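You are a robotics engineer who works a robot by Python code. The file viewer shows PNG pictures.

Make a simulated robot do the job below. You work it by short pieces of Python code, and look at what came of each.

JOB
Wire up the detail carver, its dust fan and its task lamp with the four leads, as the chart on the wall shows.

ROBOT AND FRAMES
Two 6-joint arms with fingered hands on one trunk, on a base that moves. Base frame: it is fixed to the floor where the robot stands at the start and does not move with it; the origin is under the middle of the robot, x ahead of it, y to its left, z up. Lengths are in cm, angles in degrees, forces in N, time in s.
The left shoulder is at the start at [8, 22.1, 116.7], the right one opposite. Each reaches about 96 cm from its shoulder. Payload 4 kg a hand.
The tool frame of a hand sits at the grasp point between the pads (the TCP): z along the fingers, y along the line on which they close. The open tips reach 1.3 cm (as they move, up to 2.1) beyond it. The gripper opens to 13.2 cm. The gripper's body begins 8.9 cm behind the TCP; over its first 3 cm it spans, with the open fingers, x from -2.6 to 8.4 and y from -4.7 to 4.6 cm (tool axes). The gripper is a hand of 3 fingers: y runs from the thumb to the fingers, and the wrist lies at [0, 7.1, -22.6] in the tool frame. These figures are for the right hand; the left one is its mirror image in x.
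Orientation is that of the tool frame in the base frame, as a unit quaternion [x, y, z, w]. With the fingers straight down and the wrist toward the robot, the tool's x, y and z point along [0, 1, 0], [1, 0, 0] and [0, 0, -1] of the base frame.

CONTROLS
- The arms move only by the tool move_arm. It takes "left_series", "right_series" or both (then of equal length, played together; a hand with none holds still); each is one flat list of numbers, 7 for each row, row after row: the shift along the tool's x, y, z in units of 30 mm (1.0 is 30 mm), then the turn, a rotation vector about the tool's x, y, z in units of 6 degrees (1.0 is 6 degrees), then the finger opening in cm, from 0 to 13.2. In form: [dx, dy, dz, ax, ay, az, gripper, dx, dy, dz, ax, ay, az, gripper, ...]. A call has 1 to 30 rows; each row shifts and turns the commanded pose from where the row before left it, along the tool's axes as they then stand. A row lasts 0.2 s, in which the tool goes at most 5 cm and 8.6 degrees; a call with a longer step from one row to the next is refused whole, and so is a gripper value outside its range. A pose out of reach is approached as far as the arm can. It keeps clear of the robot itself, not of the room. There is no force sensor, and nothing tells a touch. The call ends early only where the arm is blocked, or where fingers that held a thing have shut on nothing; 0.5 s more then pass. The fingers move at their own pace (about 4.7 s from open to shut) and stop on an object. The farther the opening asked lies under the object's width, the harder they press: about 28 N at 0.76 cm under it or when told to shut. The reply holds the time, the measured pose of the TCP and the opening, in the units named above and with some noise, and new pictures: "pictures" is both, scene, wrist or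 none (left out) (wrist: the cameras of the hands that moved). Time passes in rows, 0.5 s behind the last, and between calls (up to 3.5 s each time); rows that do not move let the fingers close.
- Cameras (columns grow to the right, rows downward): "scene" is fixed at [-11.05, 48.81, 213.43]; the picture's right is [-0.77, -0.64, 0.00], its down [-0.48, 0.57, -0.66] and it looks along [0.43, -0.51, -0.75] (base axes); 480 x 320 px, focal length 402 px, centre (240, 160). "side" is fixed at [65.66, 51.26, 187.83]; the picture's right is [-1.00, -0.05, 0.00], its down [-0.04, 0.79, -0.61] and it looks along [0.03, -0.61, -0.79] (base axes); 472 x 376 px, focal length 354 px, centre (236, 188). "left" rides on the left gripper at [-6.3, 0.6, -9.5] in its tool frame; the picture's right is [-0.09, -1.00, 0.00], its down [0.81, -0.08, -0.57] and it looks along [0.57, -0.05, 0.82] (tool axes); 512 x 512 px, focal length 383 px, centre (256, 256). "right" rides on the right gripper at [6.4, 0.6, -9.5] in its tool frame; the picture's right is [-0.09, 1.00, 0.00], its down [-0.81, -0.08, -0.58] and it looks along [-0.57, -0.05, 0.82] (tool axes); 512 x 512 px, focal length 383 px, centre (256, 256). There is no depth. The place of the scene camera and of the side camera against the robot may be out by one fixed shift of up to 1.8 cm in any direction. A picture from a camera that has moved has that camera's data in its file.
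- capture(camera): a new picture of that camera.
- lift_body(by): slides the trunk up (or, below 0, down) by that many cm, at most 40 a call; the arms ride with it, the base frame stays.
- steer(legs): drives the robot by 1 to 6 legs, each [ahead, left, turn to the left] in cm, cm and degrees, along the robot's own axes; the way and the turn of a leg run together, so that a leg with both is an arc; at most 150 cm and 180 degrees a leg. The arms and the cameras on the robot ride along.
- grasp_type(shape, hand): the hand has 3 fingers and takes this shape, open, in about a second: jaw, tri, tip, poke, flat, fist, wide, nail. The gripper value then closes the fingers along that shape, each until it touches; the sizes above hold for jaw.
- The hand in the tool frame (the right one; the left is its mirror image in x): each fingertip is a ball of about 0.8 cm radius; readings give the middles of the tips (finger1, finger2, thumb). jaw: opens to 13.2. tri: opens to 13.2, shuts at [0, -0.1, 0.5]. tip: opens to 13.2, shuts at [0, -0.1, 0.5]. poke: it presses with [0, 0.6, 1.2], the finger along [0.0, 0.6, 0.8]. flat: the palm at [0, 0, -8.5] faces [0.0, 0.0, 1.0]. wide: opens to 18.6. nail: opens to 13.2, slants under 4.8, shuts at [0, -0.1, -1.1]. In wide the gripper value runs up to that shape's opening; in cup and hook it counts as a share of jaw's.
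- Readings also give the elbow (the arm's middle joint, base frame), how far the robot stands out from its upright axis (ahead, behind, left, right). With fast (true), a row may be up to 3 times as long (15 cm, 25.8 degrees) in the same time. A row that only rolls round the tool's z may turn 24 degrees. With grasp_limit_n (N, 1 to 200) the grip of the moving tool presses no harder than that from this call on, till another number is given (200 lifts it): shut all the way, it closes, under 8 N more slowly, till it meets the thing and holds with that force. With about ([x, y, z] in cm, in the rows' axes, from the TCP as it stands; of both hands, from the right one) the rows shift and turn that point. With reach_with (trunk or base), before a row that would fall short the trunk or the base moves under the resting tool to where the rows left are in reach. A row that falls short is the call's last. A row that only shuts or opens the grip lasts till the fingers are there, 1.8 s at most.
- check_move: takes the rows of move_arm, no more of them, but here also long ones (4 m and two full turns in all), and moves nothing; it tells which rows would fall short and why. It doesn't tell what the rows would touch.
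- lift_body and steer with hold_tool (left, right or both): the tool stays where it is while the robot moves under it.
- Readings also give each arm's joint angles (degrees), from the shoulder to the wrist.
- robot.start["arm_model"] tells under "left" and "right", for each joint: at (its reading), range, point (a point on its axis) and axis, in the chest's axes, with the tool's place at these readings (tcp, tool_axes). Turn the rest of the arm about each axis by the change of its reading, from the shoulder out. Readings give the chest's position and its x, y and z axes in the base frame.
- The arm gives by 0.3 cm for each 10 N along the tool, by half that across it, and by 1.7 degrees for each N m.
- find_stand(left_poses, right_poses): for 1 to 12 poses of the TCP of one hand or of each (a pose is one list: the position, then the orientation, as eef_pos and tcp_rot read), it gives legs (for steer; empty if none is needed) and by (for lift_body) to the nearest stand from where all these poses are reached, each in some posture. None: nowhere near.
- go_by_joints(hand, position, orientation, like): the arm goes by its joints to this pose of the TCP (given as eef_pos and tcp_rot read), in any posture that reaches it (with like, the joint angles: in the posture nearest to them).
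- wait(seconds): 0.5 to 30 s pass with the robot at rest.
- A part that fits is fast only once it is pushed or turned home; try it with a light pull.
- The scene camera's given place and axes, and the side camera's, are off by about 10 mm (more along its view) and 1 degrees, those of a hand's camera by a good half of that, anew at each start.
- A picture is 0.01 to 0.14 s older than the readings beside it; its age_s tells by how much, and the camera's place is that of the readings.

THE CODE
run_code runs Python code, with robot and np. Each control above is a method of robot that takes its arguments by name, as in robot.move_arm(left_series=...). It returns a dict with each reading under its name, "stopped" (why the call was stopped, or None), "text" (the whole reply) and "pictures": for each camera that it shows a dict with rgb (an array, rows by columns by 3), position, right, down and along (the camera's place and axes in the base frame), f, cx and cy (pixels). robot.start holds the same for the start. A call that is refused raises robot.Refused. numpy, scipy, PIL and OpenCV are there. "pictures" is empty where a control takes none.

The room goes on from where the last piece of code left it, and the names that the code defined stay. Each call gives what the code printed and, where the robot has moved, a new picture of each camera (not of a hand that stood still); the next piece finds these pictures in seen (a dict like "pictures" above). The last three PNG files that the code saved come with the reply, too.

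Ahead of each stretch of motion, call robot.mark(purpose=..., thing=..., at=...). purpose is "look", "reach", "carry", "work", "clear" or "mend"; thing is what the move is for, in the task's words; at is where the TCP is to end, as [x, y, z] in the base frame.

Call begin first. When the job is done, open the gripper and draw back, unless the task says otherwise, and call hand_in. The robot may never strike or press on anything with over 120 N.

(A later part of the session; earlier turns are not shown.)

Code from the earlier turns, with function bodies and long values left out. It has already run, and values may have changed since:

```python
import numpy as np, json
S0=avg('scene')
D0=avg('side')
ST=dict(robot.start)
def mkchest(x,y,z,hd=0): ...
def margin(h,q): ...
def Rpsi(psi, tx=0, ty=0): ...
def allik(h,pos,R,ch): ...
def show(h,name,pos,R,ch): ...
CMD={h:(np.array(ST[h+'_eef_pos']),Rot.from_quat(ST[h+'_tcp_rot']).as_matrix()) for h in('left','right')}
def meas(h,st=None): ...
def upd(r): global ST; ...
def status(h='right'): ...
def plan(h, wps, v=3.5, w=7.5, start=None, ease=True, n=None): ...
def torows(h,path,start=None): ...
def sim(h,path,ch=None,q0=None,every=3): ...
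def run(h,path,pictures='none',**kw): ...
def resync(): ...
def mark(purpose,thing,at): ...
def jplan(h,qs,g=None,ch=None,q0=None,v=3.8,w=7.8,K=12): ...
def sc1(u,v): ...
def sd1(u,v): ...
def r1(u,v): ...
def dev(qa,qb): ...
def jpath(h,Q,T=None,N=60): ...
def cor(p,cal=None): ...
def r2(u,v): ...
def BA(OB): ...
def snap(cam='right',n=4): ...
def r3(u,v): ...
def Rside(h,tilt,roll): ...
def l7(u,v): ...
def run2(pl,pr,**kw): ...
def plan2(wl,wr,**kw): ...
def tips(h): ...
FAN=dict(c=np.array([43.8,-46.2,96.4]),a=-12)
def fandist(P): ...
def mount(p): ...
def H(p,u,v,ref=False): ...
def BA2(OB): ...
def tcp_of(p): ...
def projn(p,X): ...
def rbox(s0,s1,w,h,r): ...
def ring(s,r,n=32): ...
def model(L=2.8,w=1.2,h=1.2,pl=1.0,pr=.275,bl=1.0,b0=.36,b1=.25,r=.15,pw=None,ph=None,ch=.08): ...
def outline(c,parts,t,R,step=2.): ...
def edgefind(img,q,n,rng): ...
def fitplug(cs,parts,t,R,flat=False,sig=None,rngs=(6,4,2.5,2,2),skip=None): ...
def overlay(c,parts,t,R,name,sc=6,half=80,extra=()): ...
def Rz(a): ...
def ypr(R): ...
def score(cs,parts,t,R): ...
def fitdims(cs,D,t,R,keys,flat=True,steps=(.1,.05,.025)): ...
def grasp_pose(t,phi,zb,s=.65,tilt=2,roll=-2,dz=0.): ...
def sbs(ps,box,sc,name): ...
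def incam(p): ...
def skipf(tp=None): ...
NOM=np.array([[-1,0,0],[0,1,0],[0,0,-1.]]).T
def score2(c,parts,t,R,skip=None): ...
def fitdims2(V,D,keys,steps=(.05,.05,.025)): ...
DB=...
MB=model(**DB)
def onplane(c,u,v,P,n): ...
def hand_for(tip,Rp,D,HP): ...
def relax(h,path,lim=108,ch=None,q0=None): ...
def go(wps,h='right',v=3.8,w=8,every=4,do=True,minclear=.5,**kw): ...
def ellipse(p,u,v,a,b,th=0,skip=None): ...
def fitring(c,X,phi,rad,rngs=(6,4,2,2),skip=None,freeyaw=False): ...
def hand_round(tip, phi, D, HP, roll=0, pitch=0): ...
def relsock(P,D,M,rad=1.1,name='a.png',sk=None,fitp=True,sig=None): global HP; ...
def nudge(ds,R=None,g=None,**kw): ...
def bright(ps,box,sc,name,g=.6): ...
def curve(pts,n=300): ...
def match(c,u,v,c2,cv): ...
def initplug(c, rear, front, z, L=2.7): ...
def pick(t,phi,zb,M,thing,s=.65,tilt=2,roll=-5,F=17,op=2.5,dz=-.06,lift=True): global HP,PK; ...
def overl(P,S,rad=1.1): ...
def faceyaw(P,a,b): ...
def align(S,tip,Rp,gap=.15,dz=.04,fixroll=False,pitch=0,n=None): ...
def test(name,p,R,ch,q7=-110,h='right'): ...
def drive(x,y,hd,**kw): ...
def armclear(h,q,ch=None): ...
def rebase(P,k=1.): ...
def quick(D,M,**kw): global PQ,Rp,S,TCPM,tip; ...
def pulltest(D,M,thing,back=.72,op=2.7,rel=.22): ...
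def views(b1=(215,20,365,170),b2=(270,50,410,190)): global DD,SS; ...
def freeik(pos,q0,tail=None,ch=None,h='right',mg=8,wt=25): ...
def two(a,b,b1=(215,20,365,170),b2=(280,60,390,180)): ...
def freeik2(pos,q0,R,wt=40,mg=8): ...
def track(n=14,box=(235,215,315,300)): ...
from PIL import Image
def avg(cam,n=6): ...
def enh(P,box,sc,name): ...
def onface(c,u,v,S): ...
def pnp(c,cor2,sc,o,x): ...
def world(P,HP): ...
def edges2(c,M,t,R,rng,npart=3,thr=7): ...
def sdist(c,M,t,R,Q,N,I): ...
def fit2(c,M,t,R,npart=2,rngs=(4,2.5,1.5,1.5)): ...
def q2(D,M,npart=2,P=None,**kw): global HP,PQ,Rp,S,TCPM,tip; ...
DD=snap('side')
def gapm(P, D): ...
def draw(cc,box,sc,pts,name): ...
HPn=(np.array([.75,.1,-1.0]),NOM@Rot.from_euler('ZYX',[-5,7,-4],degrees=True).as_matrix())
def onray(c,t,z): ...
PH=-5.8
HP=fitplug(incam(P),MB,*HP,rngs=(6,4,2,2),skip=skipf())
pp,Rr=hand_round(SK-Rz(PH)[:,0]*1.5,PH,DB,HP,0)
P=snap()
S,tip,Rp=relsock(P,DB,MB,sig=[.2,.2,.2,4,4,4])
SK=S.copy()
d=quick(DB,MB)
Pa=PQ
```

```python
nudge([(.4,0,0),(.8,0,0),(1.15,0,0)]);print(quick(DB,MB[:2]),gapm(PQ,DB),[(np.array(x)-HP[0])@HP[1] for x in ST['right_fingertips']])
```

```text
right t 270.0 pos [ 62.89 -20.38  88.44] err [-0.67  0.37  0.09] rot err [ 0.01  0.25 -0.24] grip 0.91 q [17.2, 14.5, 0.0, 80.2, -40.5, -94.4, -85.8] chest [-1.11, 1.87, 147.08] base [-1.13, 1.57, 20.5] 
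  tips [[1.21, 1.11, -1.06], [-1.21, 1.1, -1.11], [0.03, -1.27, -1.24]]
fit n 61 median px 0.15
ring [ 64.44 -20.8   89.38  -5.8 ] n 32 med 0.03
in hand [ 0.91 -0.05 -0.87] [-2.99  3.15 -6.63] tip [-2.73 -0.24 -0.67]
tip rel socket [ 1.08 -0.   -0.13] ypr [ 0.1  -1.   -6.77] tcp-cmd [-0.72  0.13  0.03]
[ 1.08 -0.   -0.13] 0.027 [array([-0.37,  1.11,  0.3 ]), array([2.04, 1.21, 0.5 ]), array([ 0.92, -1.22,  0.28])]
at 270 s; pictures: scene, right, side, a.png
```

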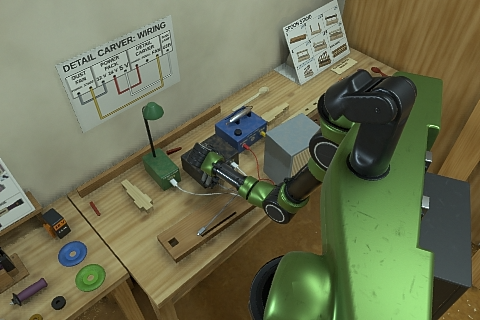

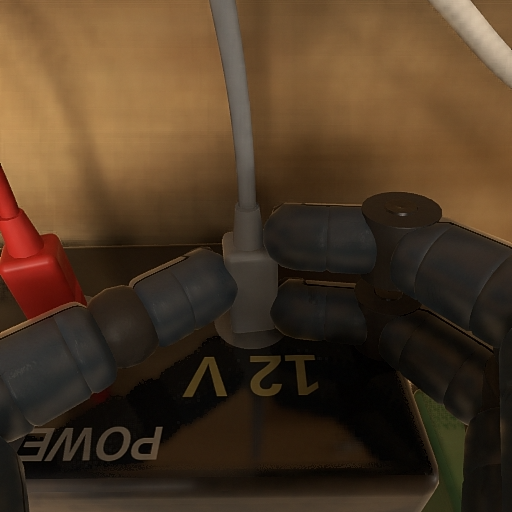

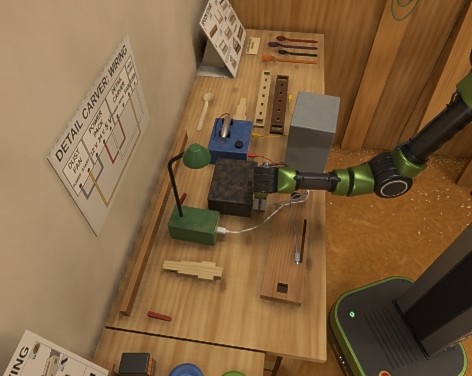

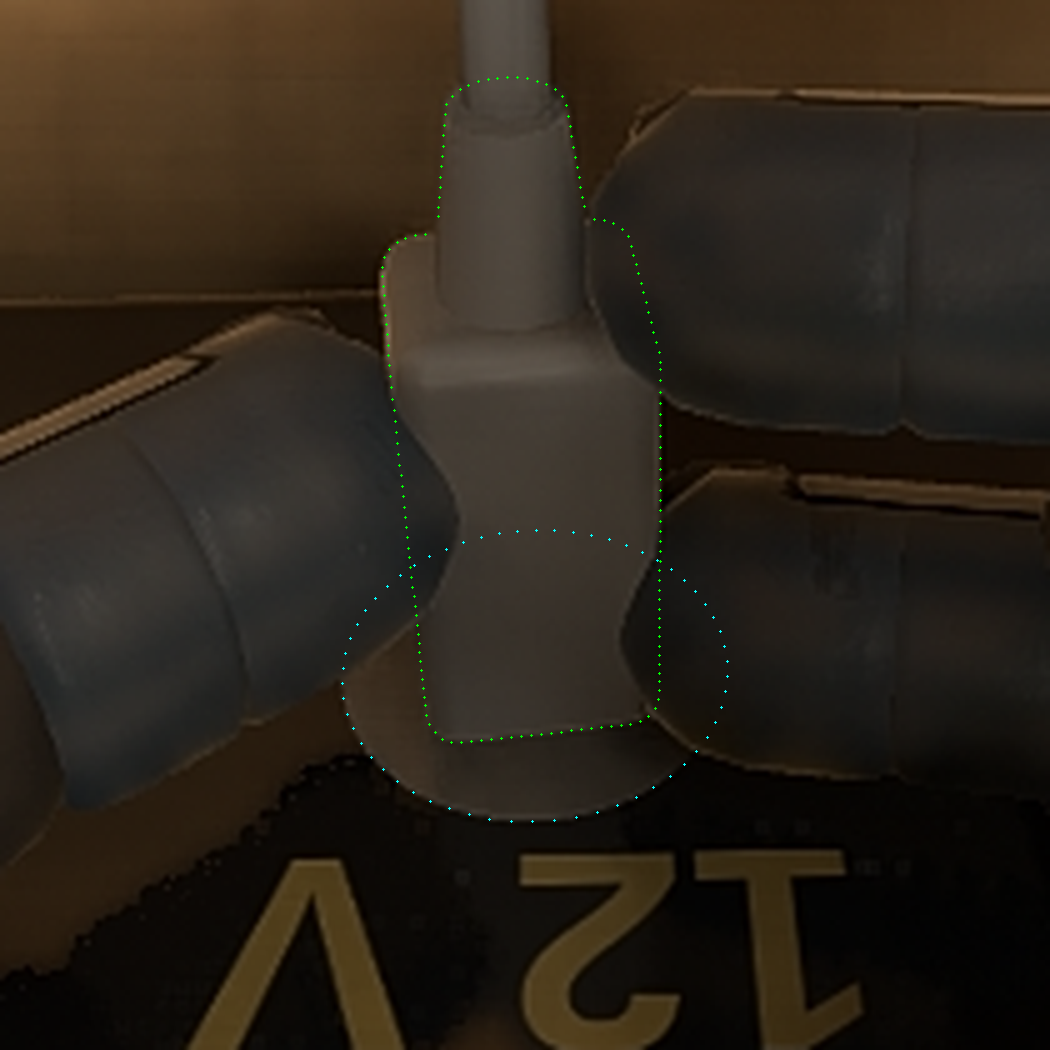

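```python
nudge([(.12,0,0)]);print(quick(DB,MB[:2]),gapm(PQ,DB))
print(pulltest(DB,MB[:2],'grey plug in PACK 12 V',back=.98,op=2.3,rel=.22))
print(quick(DB,MB[:2],name='d.png'),gapm(PQ,DB));views((200,80,380,320),(150,100,330,290));Image.open('d.png').save('a.png')
```

```text
right t 270.6 pos [ 62.91 -20.38  88.43] err [-0.77  0.38  0.08] rot err [ 0.01  0.25 -0.24] grip 0.92 q [17.3, 14.7, 0.0, 79.9, -40.5, -94.3, -85.8] chest [-1.16, 1.88, 147.08] base [-1.13, 1.57, 20.5] 
  tips [[1.21, 1.11, -1.06], [-1.21, 1.1, -1.11], [0.03, -1.27, -1.24]]
fit n 67 median px 0.15
ring [ 64.48 -20.8   89.35  -5.8 ] n 32 med 0.05
in hand [ 0.93 -0.05 -0.87] [-3.16  2.64 -6.91] tip [-2.71 -0.25 -0.7 ]
tip rel socket [ 1.04 -0.01 -0.08] ypr [-0.06 -1.47 -7.05] tcp-cmd [-0.82  0.13  0.03]
[ 1.04 -0.01 -0.08] 0.026
right t 271.4 pos [ 62.67 -20.66  88.39] err [-0.04 -0.    0.04] rot err [ 0.    0.02 -0.24] grip 0.9 q [17.2, 13.8, 0.0, 81.3, -40.5, -94.5, -85.9] chest [-0.82, 1.68, 147.08] base [-1.09, 1.56, 20.5] 
  tips [[1.21, 1.11, -1.06], [-1.21, 1.1, -1.11], [0.03, -1.27, -1.24]]
fit n 58 median px 0.14
ring [ 64.61 -20.76  89.38  -5.8 ] n 33 med 0.08
in hand [ 0.84 -0.04 -0.87] [-3.37  3.25 -6.88] tip [-2.8  -0.25 -0.66]
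tip rel socket [ 1.02 -0.01 -0.08] ypr [-0.12 -1.   -6.92] tcp-cmd [0.17 0.18 0.08]
depth 0.9593836069588808 0.937767606263977
right t 272.3 pos [ 62.92 -20.47  88.41] err [-0.01  0.21  0.06] rot err [ 0.    0.02 -0.24] grip 2.27 q [17.1, 14.1, 0.0, 81.0, -40.5, -94.5, -85.8] chest [-0.79, 1.72, 147.08] base [-1.12, 1.57, 20.5] 
  tips [[1.21, 1.8, -1.13], [-1.18, 1.77, -1.07], [0.0, -1.98, -1.24]]
True
fit n 140 median px 0.13
ring [ 64.48 -20.72  89.42  -5.8 ] n 49 med 0.07
in hand [ 1.05 -0.14 -0.9 ] [-3.3   3.92 -6.87] tip [-2.59 -0.35 -0.65]
tip rel socket [ 1.   -0.01 -0.09] ypr [-0.13 -0.31 -6.91] tcp-cmd [0.   0.31 0.13]
[ 1.   -0.01 -0.09] 0.054
at 272 s; pictures: scene, right, side, b.png, c.png, a.png
```

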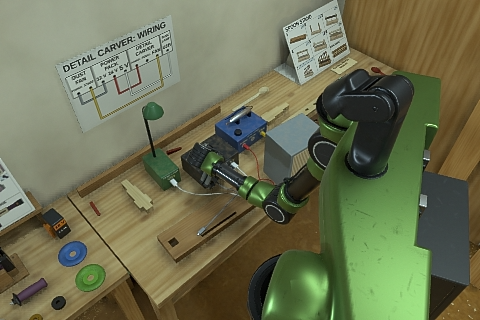

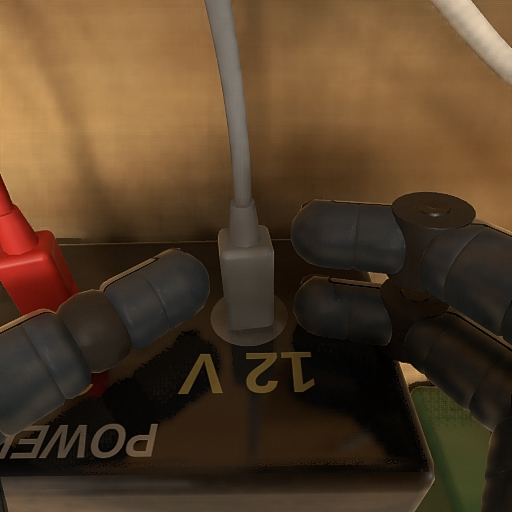

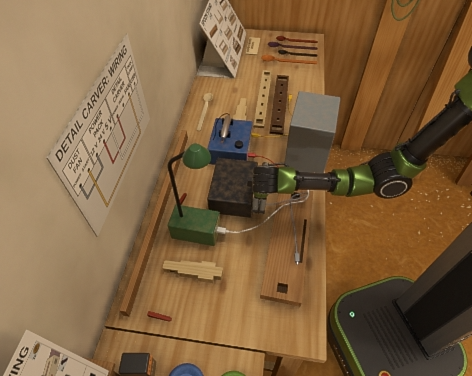

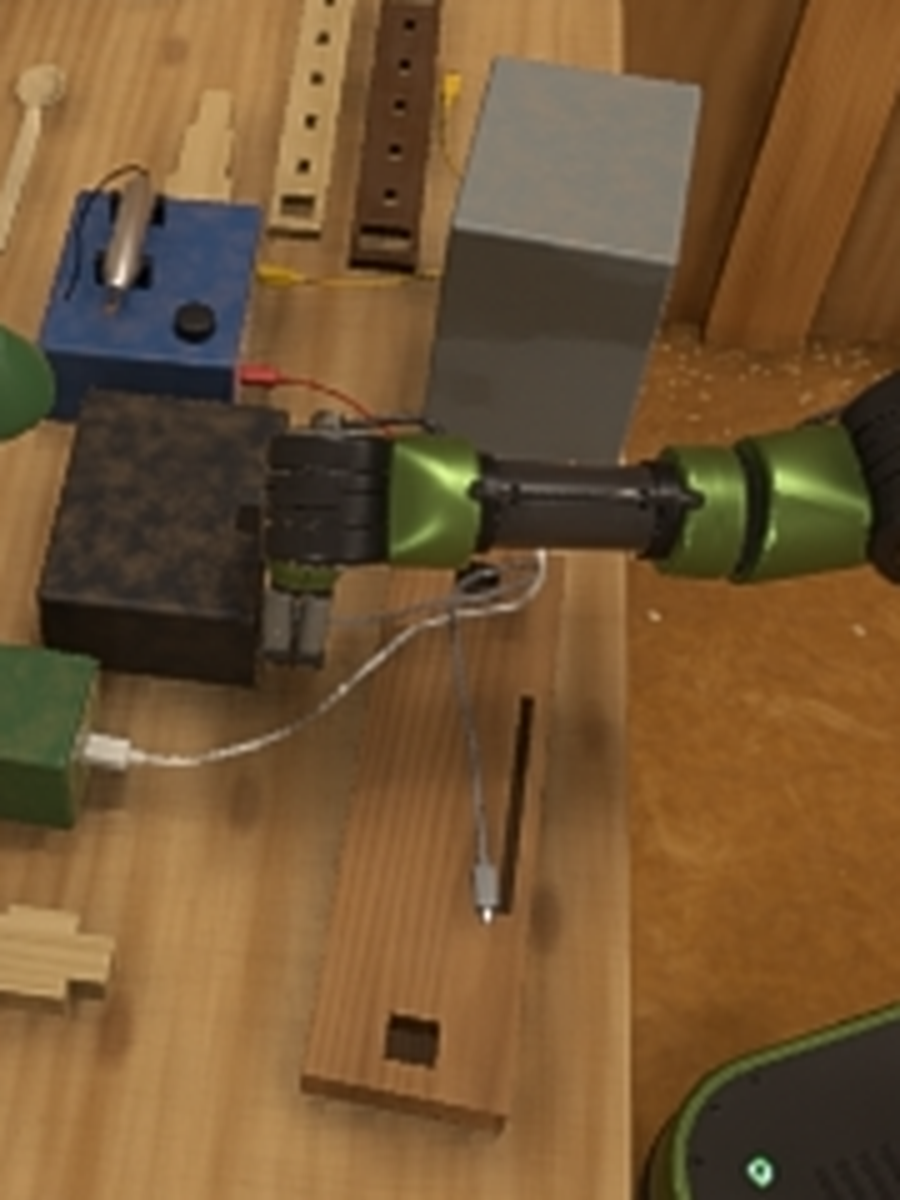

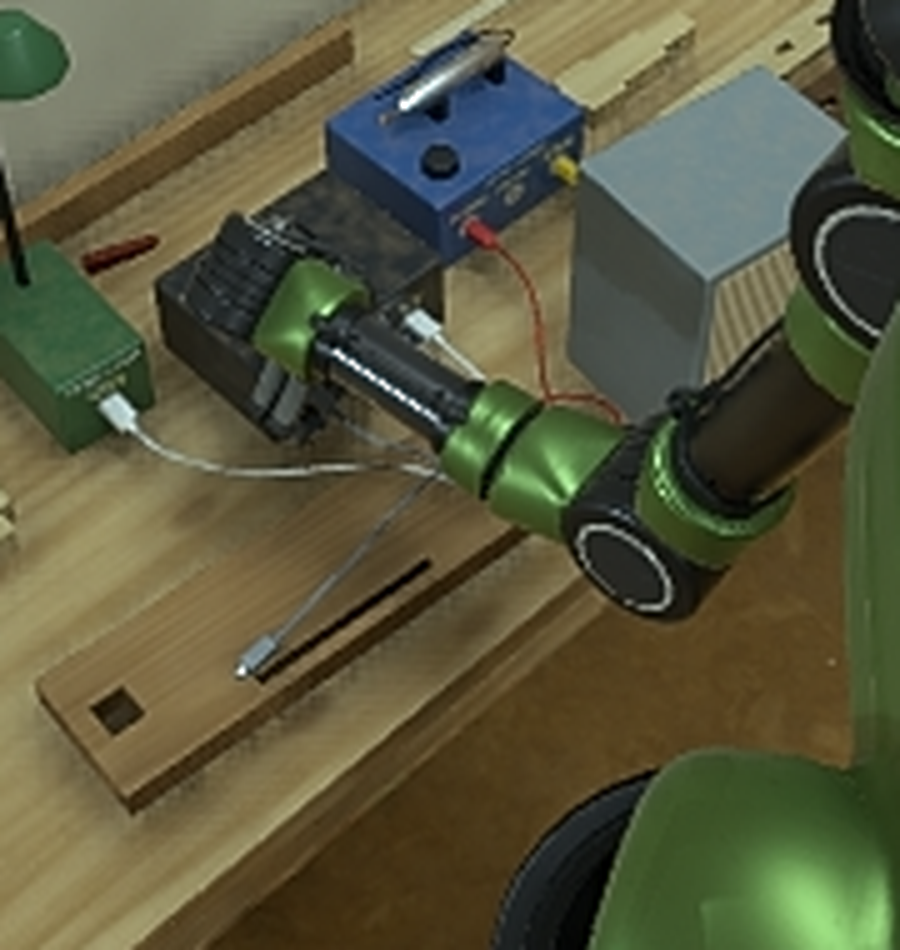

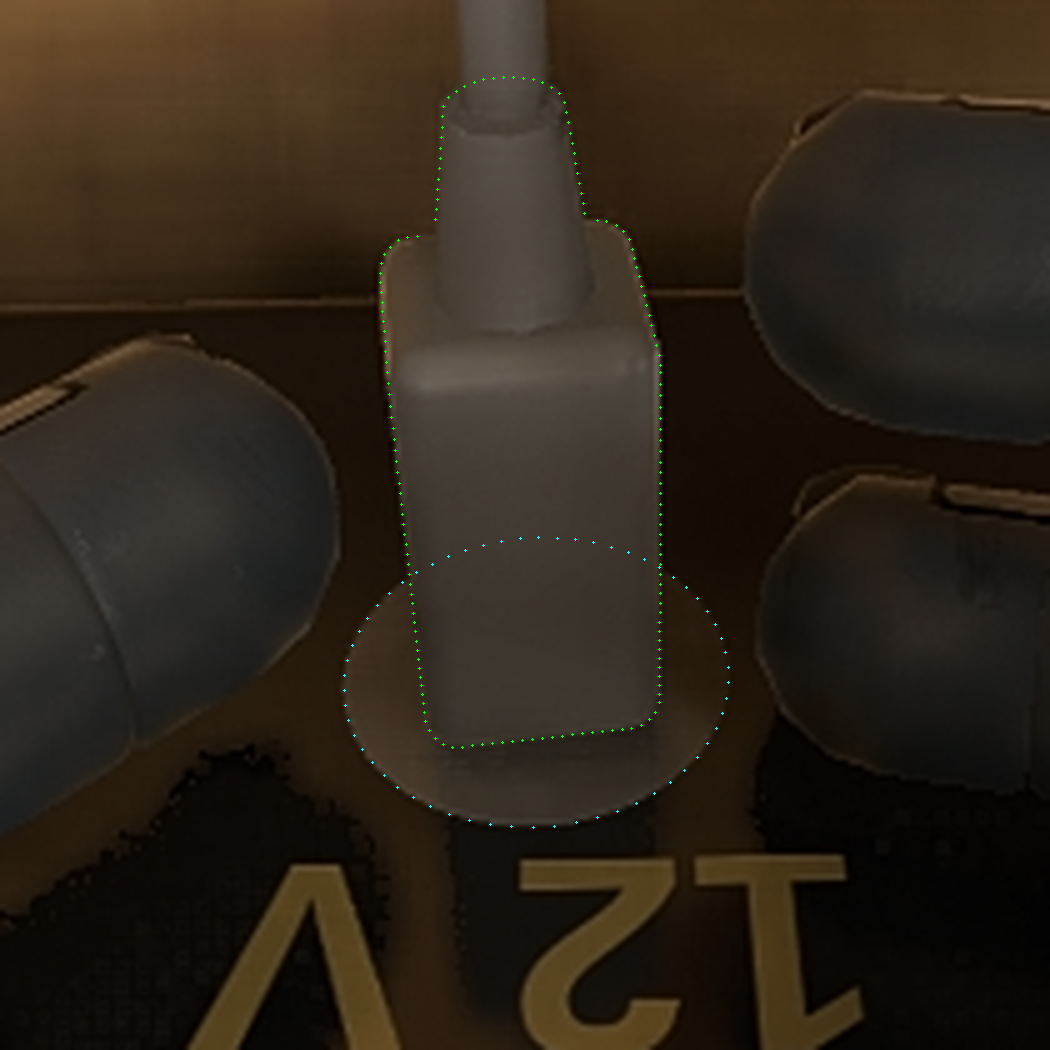

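```python
Pa=PQ;mark('work','grey plug into PACK 12 V',CMD['right'][0]-Rz(PH)[:,0]*.5)
nudge([(-.58,-.08,0)],g=2.3);nudge([(0,0,0)]*2+[(.3,0,0),(.62,0,0)],g=0,grasp_limit_n=17)
HP=(HP[0]+[-.5,.15,0],HP[1]);P=snap();HP=fitplug(incam(P),MB[:2],*HP,rngs=(8,5,3,2),skip=skipf(),sig=[.2,.2,.1,3,3,3])
print(quick(DB,MB[:2]),gapm(PQ,DB));bright([Pa,PQ],(200,285,300,385),6,'b.png')
```

```text
right t 273.2 pos [ 62.25 -20.61  88.32] err [-0.09  0.09 -0.03] rot err [ 0.12  0.02 -0.35] grip 2.34 q [17.2, 13.2, 0.0, 82.2, -40.5, -94.7, -86.0] chest [-0.84, 1.71, 147.08] base [-1.12, 1.57, 20.5] 
  tips [[1.2, 1.86, -1.04], [-1.26, 1.84, -1.08], [0.01, -2.09, -1.29]]
right t 275.1 pos [ 62.31 -20.57  88.32] err [-0.65  0.2  -0.03] rot err [ 0.01  0.37 -0.24] grip 0.65 q [17.2, 13.8, 0.0, 81.1, -40.5, -94.6, -85.9] chest [-1.04, 1.75, 147.04] base [-1.14, 1.57, 20.5] 
  tips [[1.18, 0.97, -1.12], [-1.24, 1.23, -1.15], [0.02, -1.18, -1.29]]
fit n 51 median px 0.1
fit n 50 median px 0.1
ring [ 64.57 -20.73  89.32  -5.8 ] n 46 med 0.1
in hand [ 0.44  0.03 -0.9 ] [-3.37  3.06 -7.56] tip [-3.2  -0.19 -0.7 ]
tip rel socket [ 1.07 -0.01 -0.12] ypr [-0.29 -1.07 -7.52] tcp-cmd [-0.48  0.2  -0.08]
[ 1.07 -0.01 -0.12] 0.043
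at 275 s; pictures: scene, right, side, a.png, b.png
```

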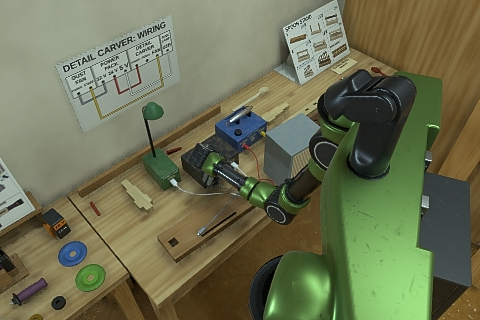

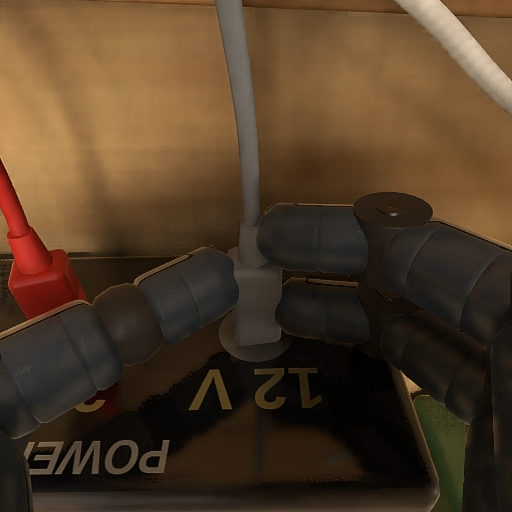

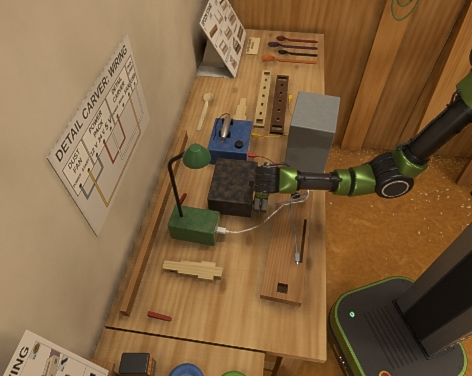

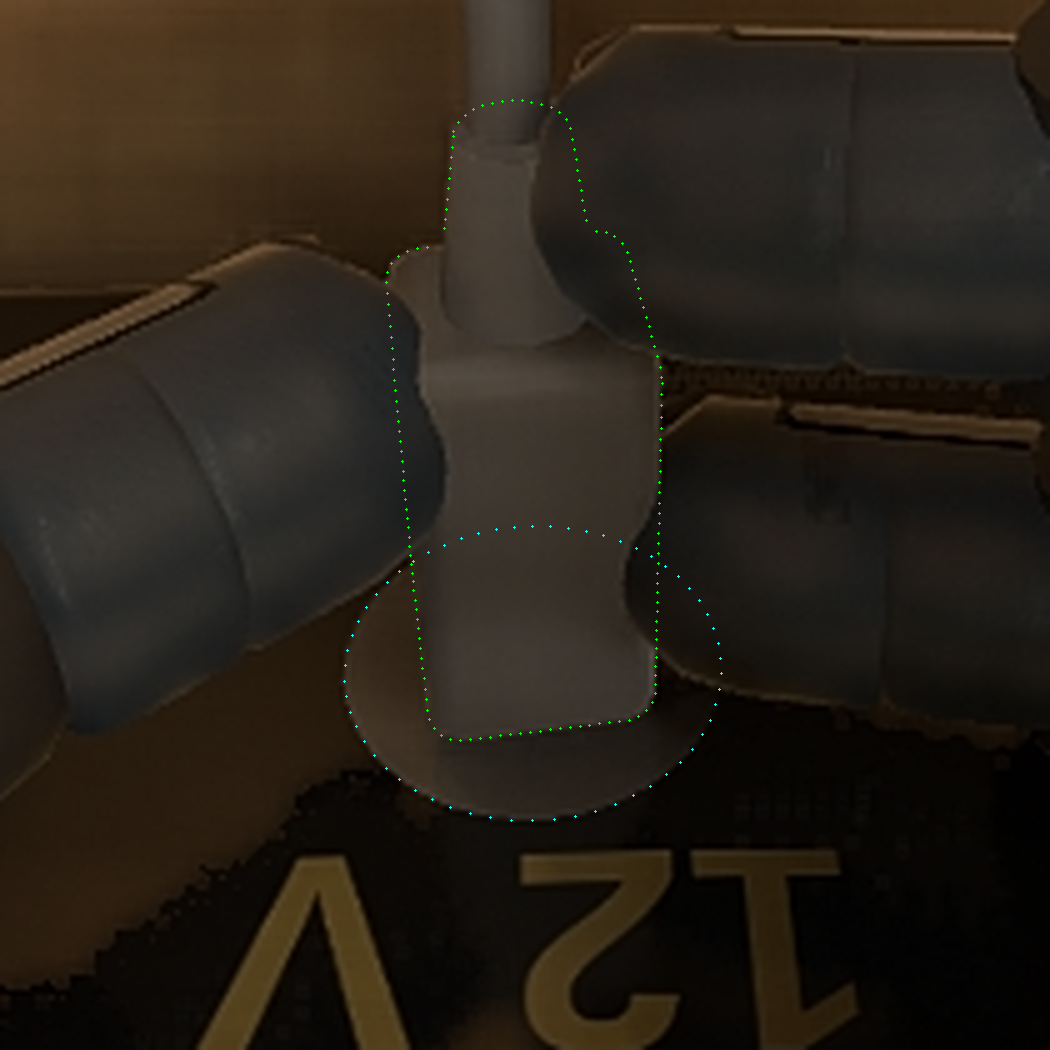

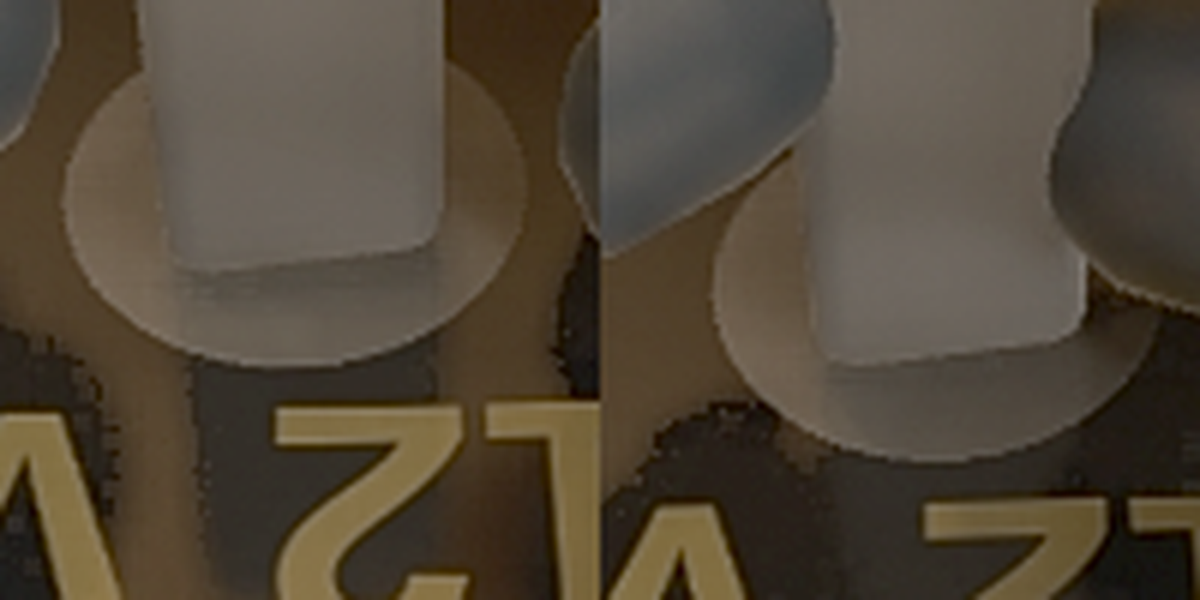

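```python
mark('clear','grey plug in PACK 12 V',[52,-17,99])
nudge([(-.55,0,0)],g=0);nudge([(0,0,0)],g=2.3)
p0,R0_=CMD['right'];go([(p0+[-.4,0,3],R0_,2.3),((53,-17,99),Rpsi(100,0,-22),4.5)])
views((200,80,380,320),(150,100,330,290))
print(ST.keys()); print({k:ST[k] for k in ST if 'stand' in k or 'out' in k})
F0=dict(FAN)
for st in[(-10,-15,0,147),(-8,-20,0,147),(-8,-20,0,152),(-10,-22,10,150),(-6,-22,0,152)]:
    ch=mkchest(*st);print(st);FAN.update(F0)
    test('push0',np.array([33,-44.5,88.8]),Rpsi(88,0,-25),ch)
    FAN.update(c=np.array([52.1,-46.6,96.4]),a=-7)
    test('g2',*grasp_pose([50.7,-2,88.8],93,88.15,.6,7,-4),ch)
    for nm,sk in(('power',(45.2,-41,89.3)),('start',(44.1,-50.4,89.3))):
        test(nm,*hand_round(np.array(sk)-Rz(-7)[:,0]*3,-7,DB,HPn,-4),ch)
    test('y2',*grasp_pose([42,-72,85.6],-65,84.95,.6,7,-4),ch);test('y2b',*grasp_pose([44,-80,85.6],-80,84.95,.6,7,-4),ch)
FAN.update(F0)
```

```text
right t 275.7 pos [ 62.28 -20.57  88.32] err [-0.13  0.14 -0.03] rot err [ 0.01  0.14 -0.36] grip 0.65 q [17.3, 13.3, 0.0, 81.9, -40.5, -94.6, -86.0] chest [-0.88, 1.69, 147.06] base [-1.11, 1.57, 20.5] 
  tips [[1.18, 0.97, -1.12], [-1.24, 1.23, -1.15], [0.02, -1.18, -1.29]]
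right t 276.7 pos [ 62.38 -20.57  88.38] err [-0.03  0.14  0.03] rot err [ 0.01  0.02 -0.36] grip 2.31 q [17.2, 13.4, 0.0, 81.9, -40.5, -94.6, -86.0] chest [-0.83, 1.7, 147.06] base [-1.11, 1.57, 20.5] 
  tips [[1.23, 1.97, -1.08], [-1.22, 1.93, -1.04], [0.05, -2.1, -1.2]]
0 [ 62.3 -20.7  90. ] [ 17.  13.   0.  85. -41. -96. -88.] e 0.0 m 19 elb [ 27. -16. 111.] wr [ 61. -13. 112.]
4 [ 54.8 -17.8  98.4] [ 13.  -7.   0. 120. -40. -93. -93.] e 0.0 m 22 elb [ 14. -16. 109.] wr [ 46. -12. 120.]
5 [ 53. -17.  99.] [ 11. -11.   0. 124. -40. -91. -92.] e 0.0 m 23 elb [ 11. -17. 110.] wr [ 43. -12. 120.]
rows 6 margin 17.4 arm-fan 13.1 every row is in reach
right t 278.7 pos [ 52.92 -16.67  99.12] err [-0.08  0.33  0.12] rot err [ 0.16  0.03 -0.03] grip 4.4 q [11.2, -10.9, 0.0, 124.9, -39.6, -91.3, -91.5] chest [-0.88, 1.7, 147.06] base [-1.12, 1.57, 20.5] 
  tips [[1.17, 3.1, -1.02], [-1.18, 3.0, -1.02], [-0.04, -3.08, -1.13]]
dict_keys(['stopped', 'text', 'clock', 'left_eef_pos', 'left_tcp_rot', 'left_grip_width', 'left_shape', 'left_fingertips', 'left_joint angles', 'left_elbow', 'right_eef_pos', 'right_tcp_rot', 'right_grip_width', 'right_shape', 'right_fingertips', 'right_joint angles', 'right_elbow', "right joints allow a turn about the tool's z of", 'trunk travel left (down, up)', 'robot x, y, heading', 'stands out', 'chest position', 'chest axes', 'pictures'])
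{"right joints allow a turn about the tool's z of": [30.0, -70.0], 'stands out': [46.6, 29.0, 51.0, 44.1]}
(-10, -15, 0, 147)
   push0 [-148.  151.    0.   14. -352. -113. -163.] e 50.4 m -188 fan 34.0
   g2 [ 161.  148.    0.   22. -347. -139. -557.] e 51.3 m -385 fan 42.2
   power [-166.  146.    0.   23. -372. -123. -179.] e 53.1 m -208 fan 36.7
   start [-159.  149.    0.   10. -368. -111. -181.] e 55.6 m -204 fan 35.4
   y2 [-156.  138.    0.   12.  -29.  -91.  -76.] e 51.6 m -49 fan 32.7
   y2b [-154.  130.    0.   22.  -16. -147.  -49.] e 70.5 m -47 fan 33.7
(-8, -20, 0, 147)
   push0 [-149.  153.    0.   14. -353. -115. -161.] e 47.9 m -189 fan 31.7
   g2 [ 155.  152.    0.   17. -348. -135. -552.] e 49.9 m -380 fan 39.8
   power [-169.  155.    0.    8. -373. -118. -175.] e 51.3 m -209 fan 34.0
   start [-160.  147.    0.   18. -368. -121. -181.] e 54.2 m -204 fan 32.9
   y2 [-157.  134.    0.   21.  -17. -156.  -59.] e 65.6 m -50 fan 30.4
   y2b [-155.  136.    0.   12.  -31.  -84.  -65.] e 51.7 m -48 fan 31.2
(-8, -20, 0, 152)
   push0 [-144.  155.    0.    6. -353. -115. -167.] e 50.7 m -189 fan 32.5
   g2 [ 163.  149.    0.   26. -347.  -74. -537.] e 34.8 m -365 fan 34.6
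   power [-165.  150.    0.   16. -374. -122. -176.] e 52.0 m -210 fan 35.0
   start [-156.  154.    0.    2. -368. -111. -179.] e 54.5 m -204 fan 34.2
   y2 [-152.  132.    0.   26.  -30.  -90.  -80.] e 48.3 m -45 fan 31.8
   y2b [-150.  131.    0.   26.  -18. -132.  -55.] e 62.7 m -43 fan 32.9
(-10, -22, 10, 150)
   push0 [-152.  154.    0.    6. -358. -111. -157.] e 39.6 m -194 fan 25.7
   g2 [ 156.  158.    0.   -1. -350. -111. -549.] e 38.7 m -377 fan 35.5
   power [-172.  151.    0.   10. -380. -112. -167.] e 41.0 m -216 fan 27.5
   start [-166.  148.    0.   13. -381.  -95. -164.] e 37.6 m -217 fan 25.3
   y2 [-156.  136.    0.   11.  -20. -139.  -65.] e 55.4 m -49 fan 24.7
   y2b [-154.  134.    0.    6.   -9. -150.  -39.] e 64.5 m -47 fan 26.1
(-6, -22, 0, 152)
   push0 [-143.  159.    0.    2. -352. -114. -165.] e 49.1 m -188 fan 31.3
   g2 [ 158.  149.    0.   24. -350. -138. -552.] e 49.5 m -380 fan 39.4
   power [-165.  153.    0.   15. -375. -120. -174.] e 50.3 m -211 fan 33.6
   start [-157.  157.    0.    0. -370. -108. -177.] e 52.1 m -206 fan 32.9
   y2 [-152.  135.    0.   26.  -27. -128.  -76.] e 55.7 m -45 fan 30.4
   y2b [-150.  132.    0.   20.  -12. -156.  -45.] e 69.2 m -43 fan 31.3
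at 279 s; pictures: scene, right, side, b.png, c.png
```

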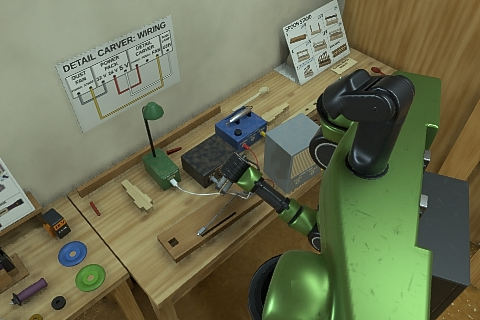

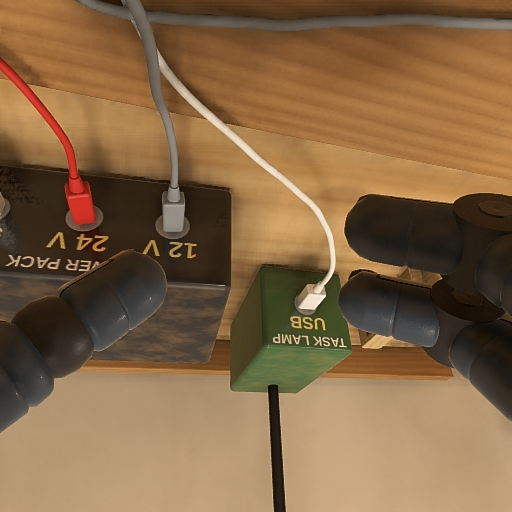

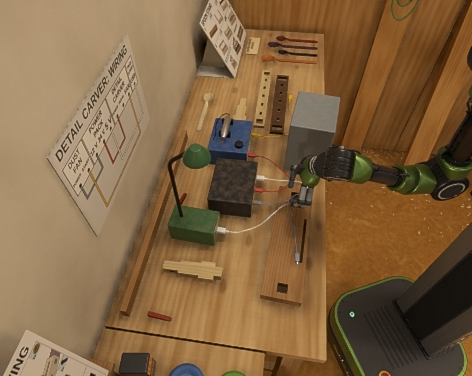

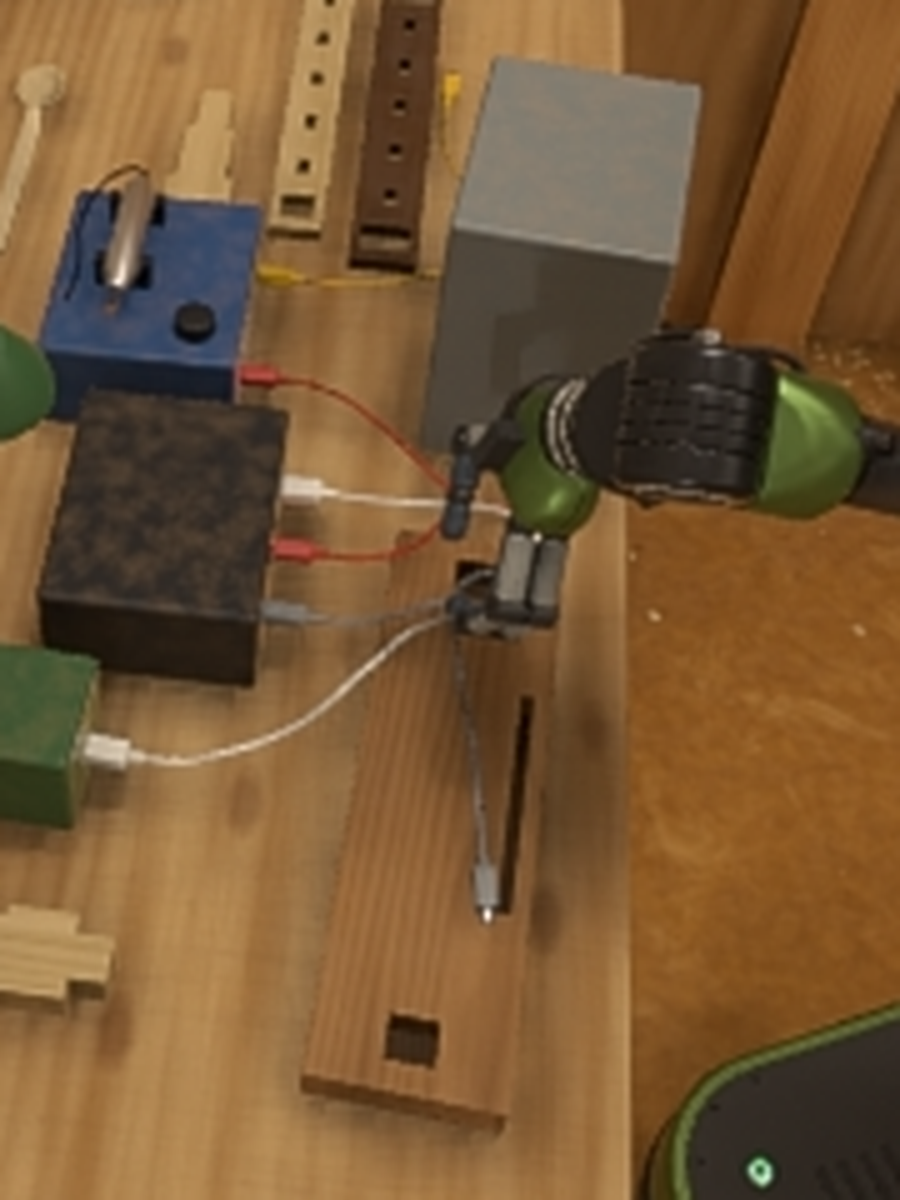

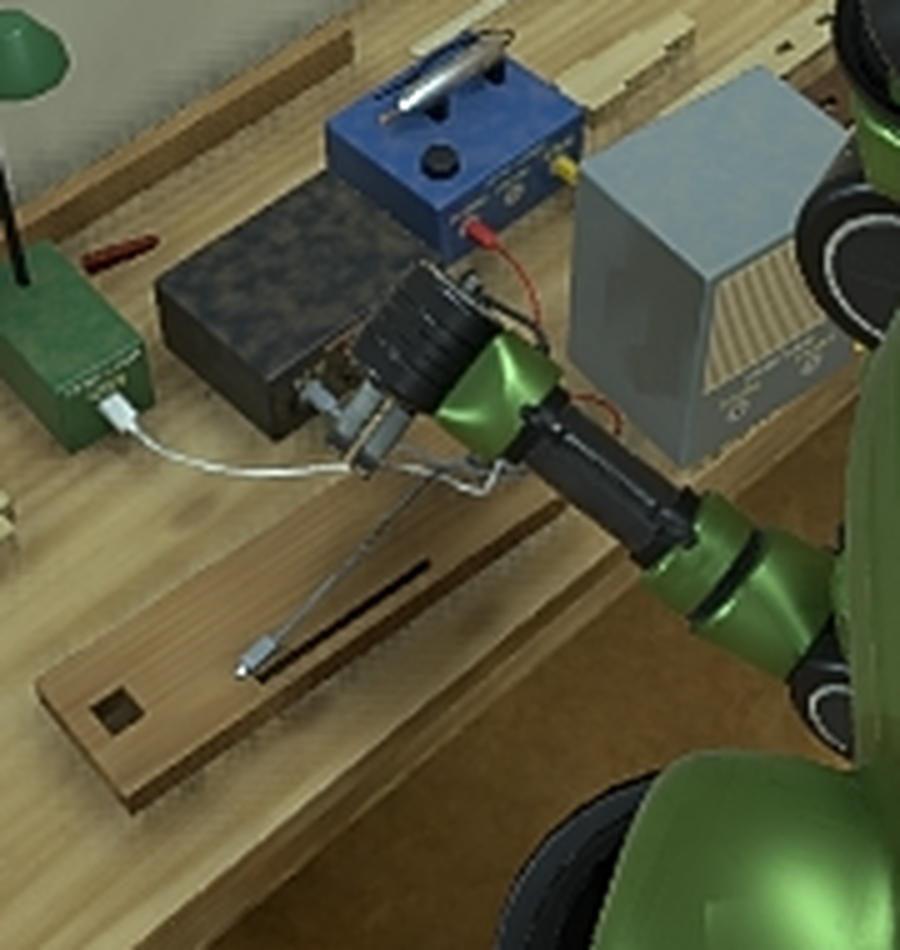

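```python
for st in[(-10,-15,147,0),(-8,-20,147,0),(-10,-22,147,10),(-12,-24,147,20.5),(-12,-20,147,20.5)]:
    ch=mkchest(*st);print(st);FAN.update(F0)
    test('push0',np.array([33,-44.5,88.8]),Rpsi(88,0,-25),ch)
    FAN.update(c=np.array([52.1,-46.6,96.4]),a=-7)
    test('g2',*grasp_pose([50.7,-2,88.8],93,88.15,.6,7,-4),ch)
    for nm,sk in(('power',(45.2,-41.9,89.3)),('start',(44.1,-51.3,89.3))):
        test(nm,*hand_round(np.array(sk)-Rz(-7)[:,0]*3,-7,DB,HPn,-4),ch)
    test('y2',*grasp_pose([42,-72,85.6],-65,84.95,.6,7,-4),ch);test('y2b',*grasp_pose([44,-80,85.6],-80,84.95,.6,7,-4),ch)
FAN.update(F0)
Image.fromarray(DD['rgb']).resize((1180,940),Image.LANCZOS).save('a.png');print(ST['left_eef_pos'],ST['left_elbow'])
```

```text
(-10, -15, 147, 0)
   push0 [ -0. -19.   0. 114. -42. -76. -75.] e 0.0 m 33 fan 2.3
   g2 [ -35.   33.    0.   51.  -17.  -52. -139.] e 0.0 m 33 fan 21.6
   power [ -7.   2.   0.  95. -45. -96. -84.] e 0.0 m 19 fan 3.8
   start [  7.   0.   0.  97. -44. -87. -94.] e 0.0 m 28 fan 3.3
   y2 [ 33.  35.   0.  43. -33. -94. -52.] e 0.0 m 21 fan 5.4
   y2b [ 38.  50.   0.  18. -29. -88. -39.] e 3.6 m 16 fan 11.5
(-8, -20, 147, 0)
   push0 [-12. -22.   0. 115. -45. -84. -66.] e 0.0 m 31 fan 2.3
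   g2 [ -40.   37.    0.   45.  -21.  -51. -131.] e 0.0 m 41 fan 19.8
   power [ -15.    0.    0.   97.  -45. -102.  -79.] e 0.0 m 13 fan 3.8
   start [ -1.  -3.   0. 101. -45. -92. -89.] e 0.0 m 23 fan 3.3
   y2 [  29.   25.    0.   60.  -33. -101.  -53.] e 0.0 m 14 fan 5.8
   y2b [ 35.  49.   0.  16. -29. -89. -36.] e 0.0 m 14 fan 11.7
(-10, -22, 147, 10)
   push0 [ -4. -24.   0. 117. -45. -84. -64.] e 0.0 m 30 fan 2.3
   g2 [ -31.   34.    0.   50.  -21.  -53. -131.] e 0.0 m 41 fan 19.1
   power [  -6.   -2.    0.  100.  -45. -103.  -78.] e 0.0 m 12 fan 3.8
   start [  9.  -6.   0. 104. -45. -93. -89.] e 0.0 m 22 fan 3.3
   y2 [  40.   21.    0.   65.  -33. -102.  -55.] e 0.0 m 13 fan 5.7
   y2b [ 46.  40.   0.  35. -30. -96. -41.] e 0.0 m 19 fan 10.3
(-12, -24, 147, 20.5)
   push0 [  7. -27.   0. 119. -45. -83. -63.] e 0.0 m 28 fan 2.3
   g2 [ -22.   31.    0.   55.  -21.  -56. -131.] e 0.0 m 41 fan 18.7
   power [   5.   -5.    0.  102.  -46. -103.  -79.] e 0.0 m 12 fan 3.8
   start [ 20.  -8.   0. 106. -45. -92. -89.] e 0.0 m 23 fan 3.3
   y2 [  52.   19.    0.   68.  -34. -102.  -56.] e 0.0 m 13 fan 5.4
   y2b [ 58.  36.   0.  40. -30. -98. -43.] e 0.0 m 17 fan 9.6
(-12, -20, 147, 20.5)
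   push0 [ 18. -27.   0. 119. -44. -75. -71.] e 0.0 m 28 fan 2.3
   g2 [ -18.   25.    0.   64.  -19.  -58. -136.] e 0.0 m 36 fan 19.7
   power [ 11.  -6.   0. 104. -46. -98. -83.] e 0.0 m 17 fan 3.8
   start [ 27.  -8.   0. 106. -44. -87. -94.] e 0.0 m 28 fan 3.3
   y2 [ 55.  24.   0.  62. -34. -99. -58.] e 0.0 m 16 fan 4.9
   y2b [ 61.  48.   0.  18. -31. -87. -40.] e 0.0 m 16 fan 10.1
[13.92, 55.32, 98.5] [-5.93, 17.21, 110.42]
at 279 s; pictures: a.png
```

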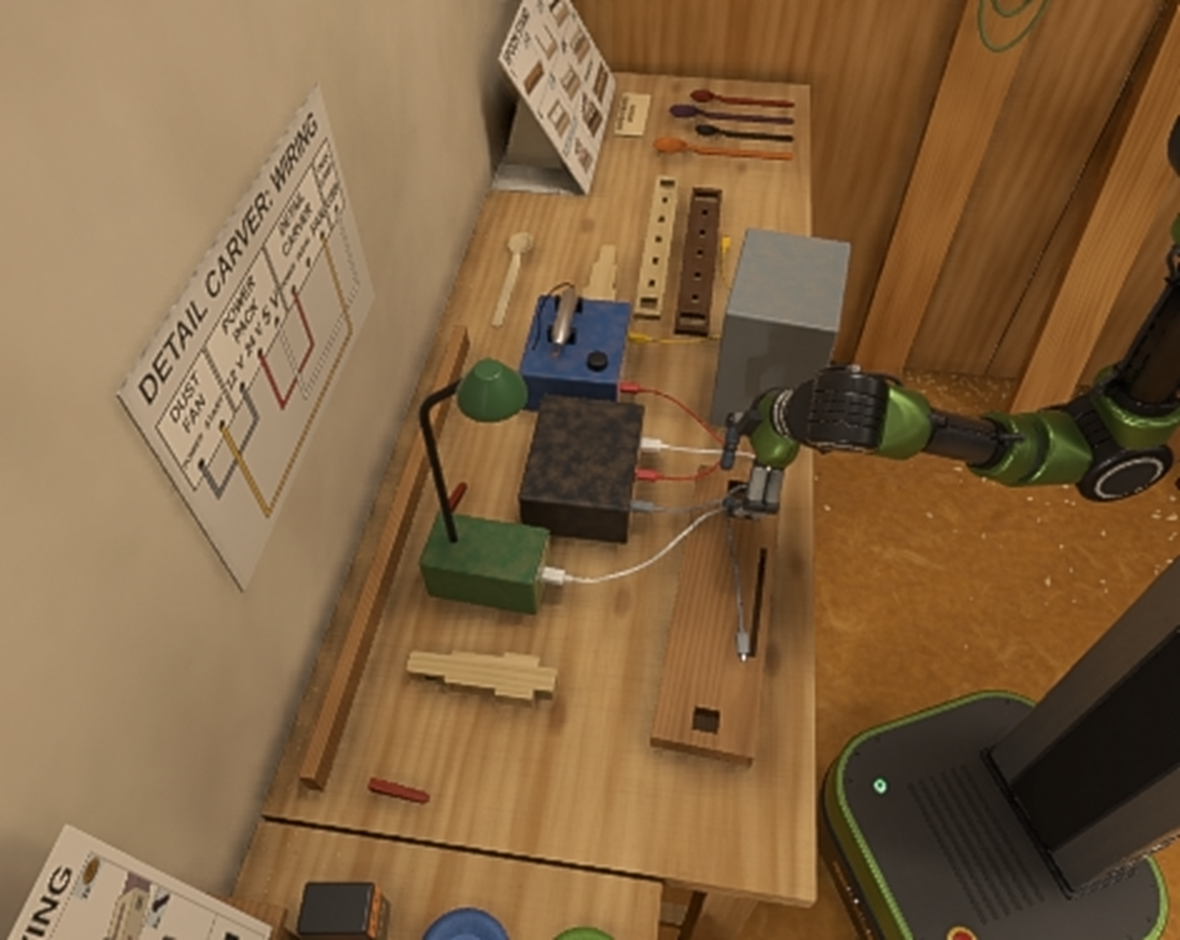

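```python
S0['cam']='scene';D0['cam']='side'
pts=[(np.array([-11,-23,0])+Rz(12)@[x,y,z],(255,0,0) if z==0 else (0,255,255)) for x in(-33,0,33) for y in(-28,0,28) for z in(0,)]
draw(cor(S0),(0,0,480,320),2,pts,'a.png');draw(cor(DD),(0,0,472,376),2,pts,'b.png')
for p_,ty in(((47,-19,113),-35),((50,-19,113),-35),((52,-19,113),-35),((50,-19,113),-25)):
    test('ride',np.array(p_),Rpsi(97,0,ty),None);print(robot.check_move(right_series=sum(torows('right',[(np.array(p_),Rpsi(97,0,ty),5)]),[]))['text'].split('\n')[0])
```

```text
ride [ 13. -18.   0. 152. -41. -98. -96.] e 0.0 m -5 fan 13.7
right hand would fall short: row 1 (row 1: joint 3 at its end (1 is at the shoulder); short by 3.4 cm and 3.0 degrees; the last pose is in reach with the trunk moved by 5.0 cm; with reach_with the robot looks for a place from which the rows are in reach)
   ride [ 14. -12.   0. 148. -41. -98. -97.] e 0.0 m -1 fan 14.2
right hand would fall short: row 1 (row 1: joint 3 at its end (1 is at the shoulder); short by 1.0 cm and 1.0 degrees; the last pose is in reach with the trunk moved by 5.0 cm; with reach_with the robot looks for a place from which the rows are in reach)
   ride [ 14.  -9.   0. 145. -40. -98. -98.] e 0.0 m 2 fan 14.5
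every row is in reach
   ride [  14.   -4.    0.  145.  -43. -109. -107.] e 0.0 m 2 fan 14.6
every row is in reach
at 279 s; pictures: scene, side, a.png, b.png
```

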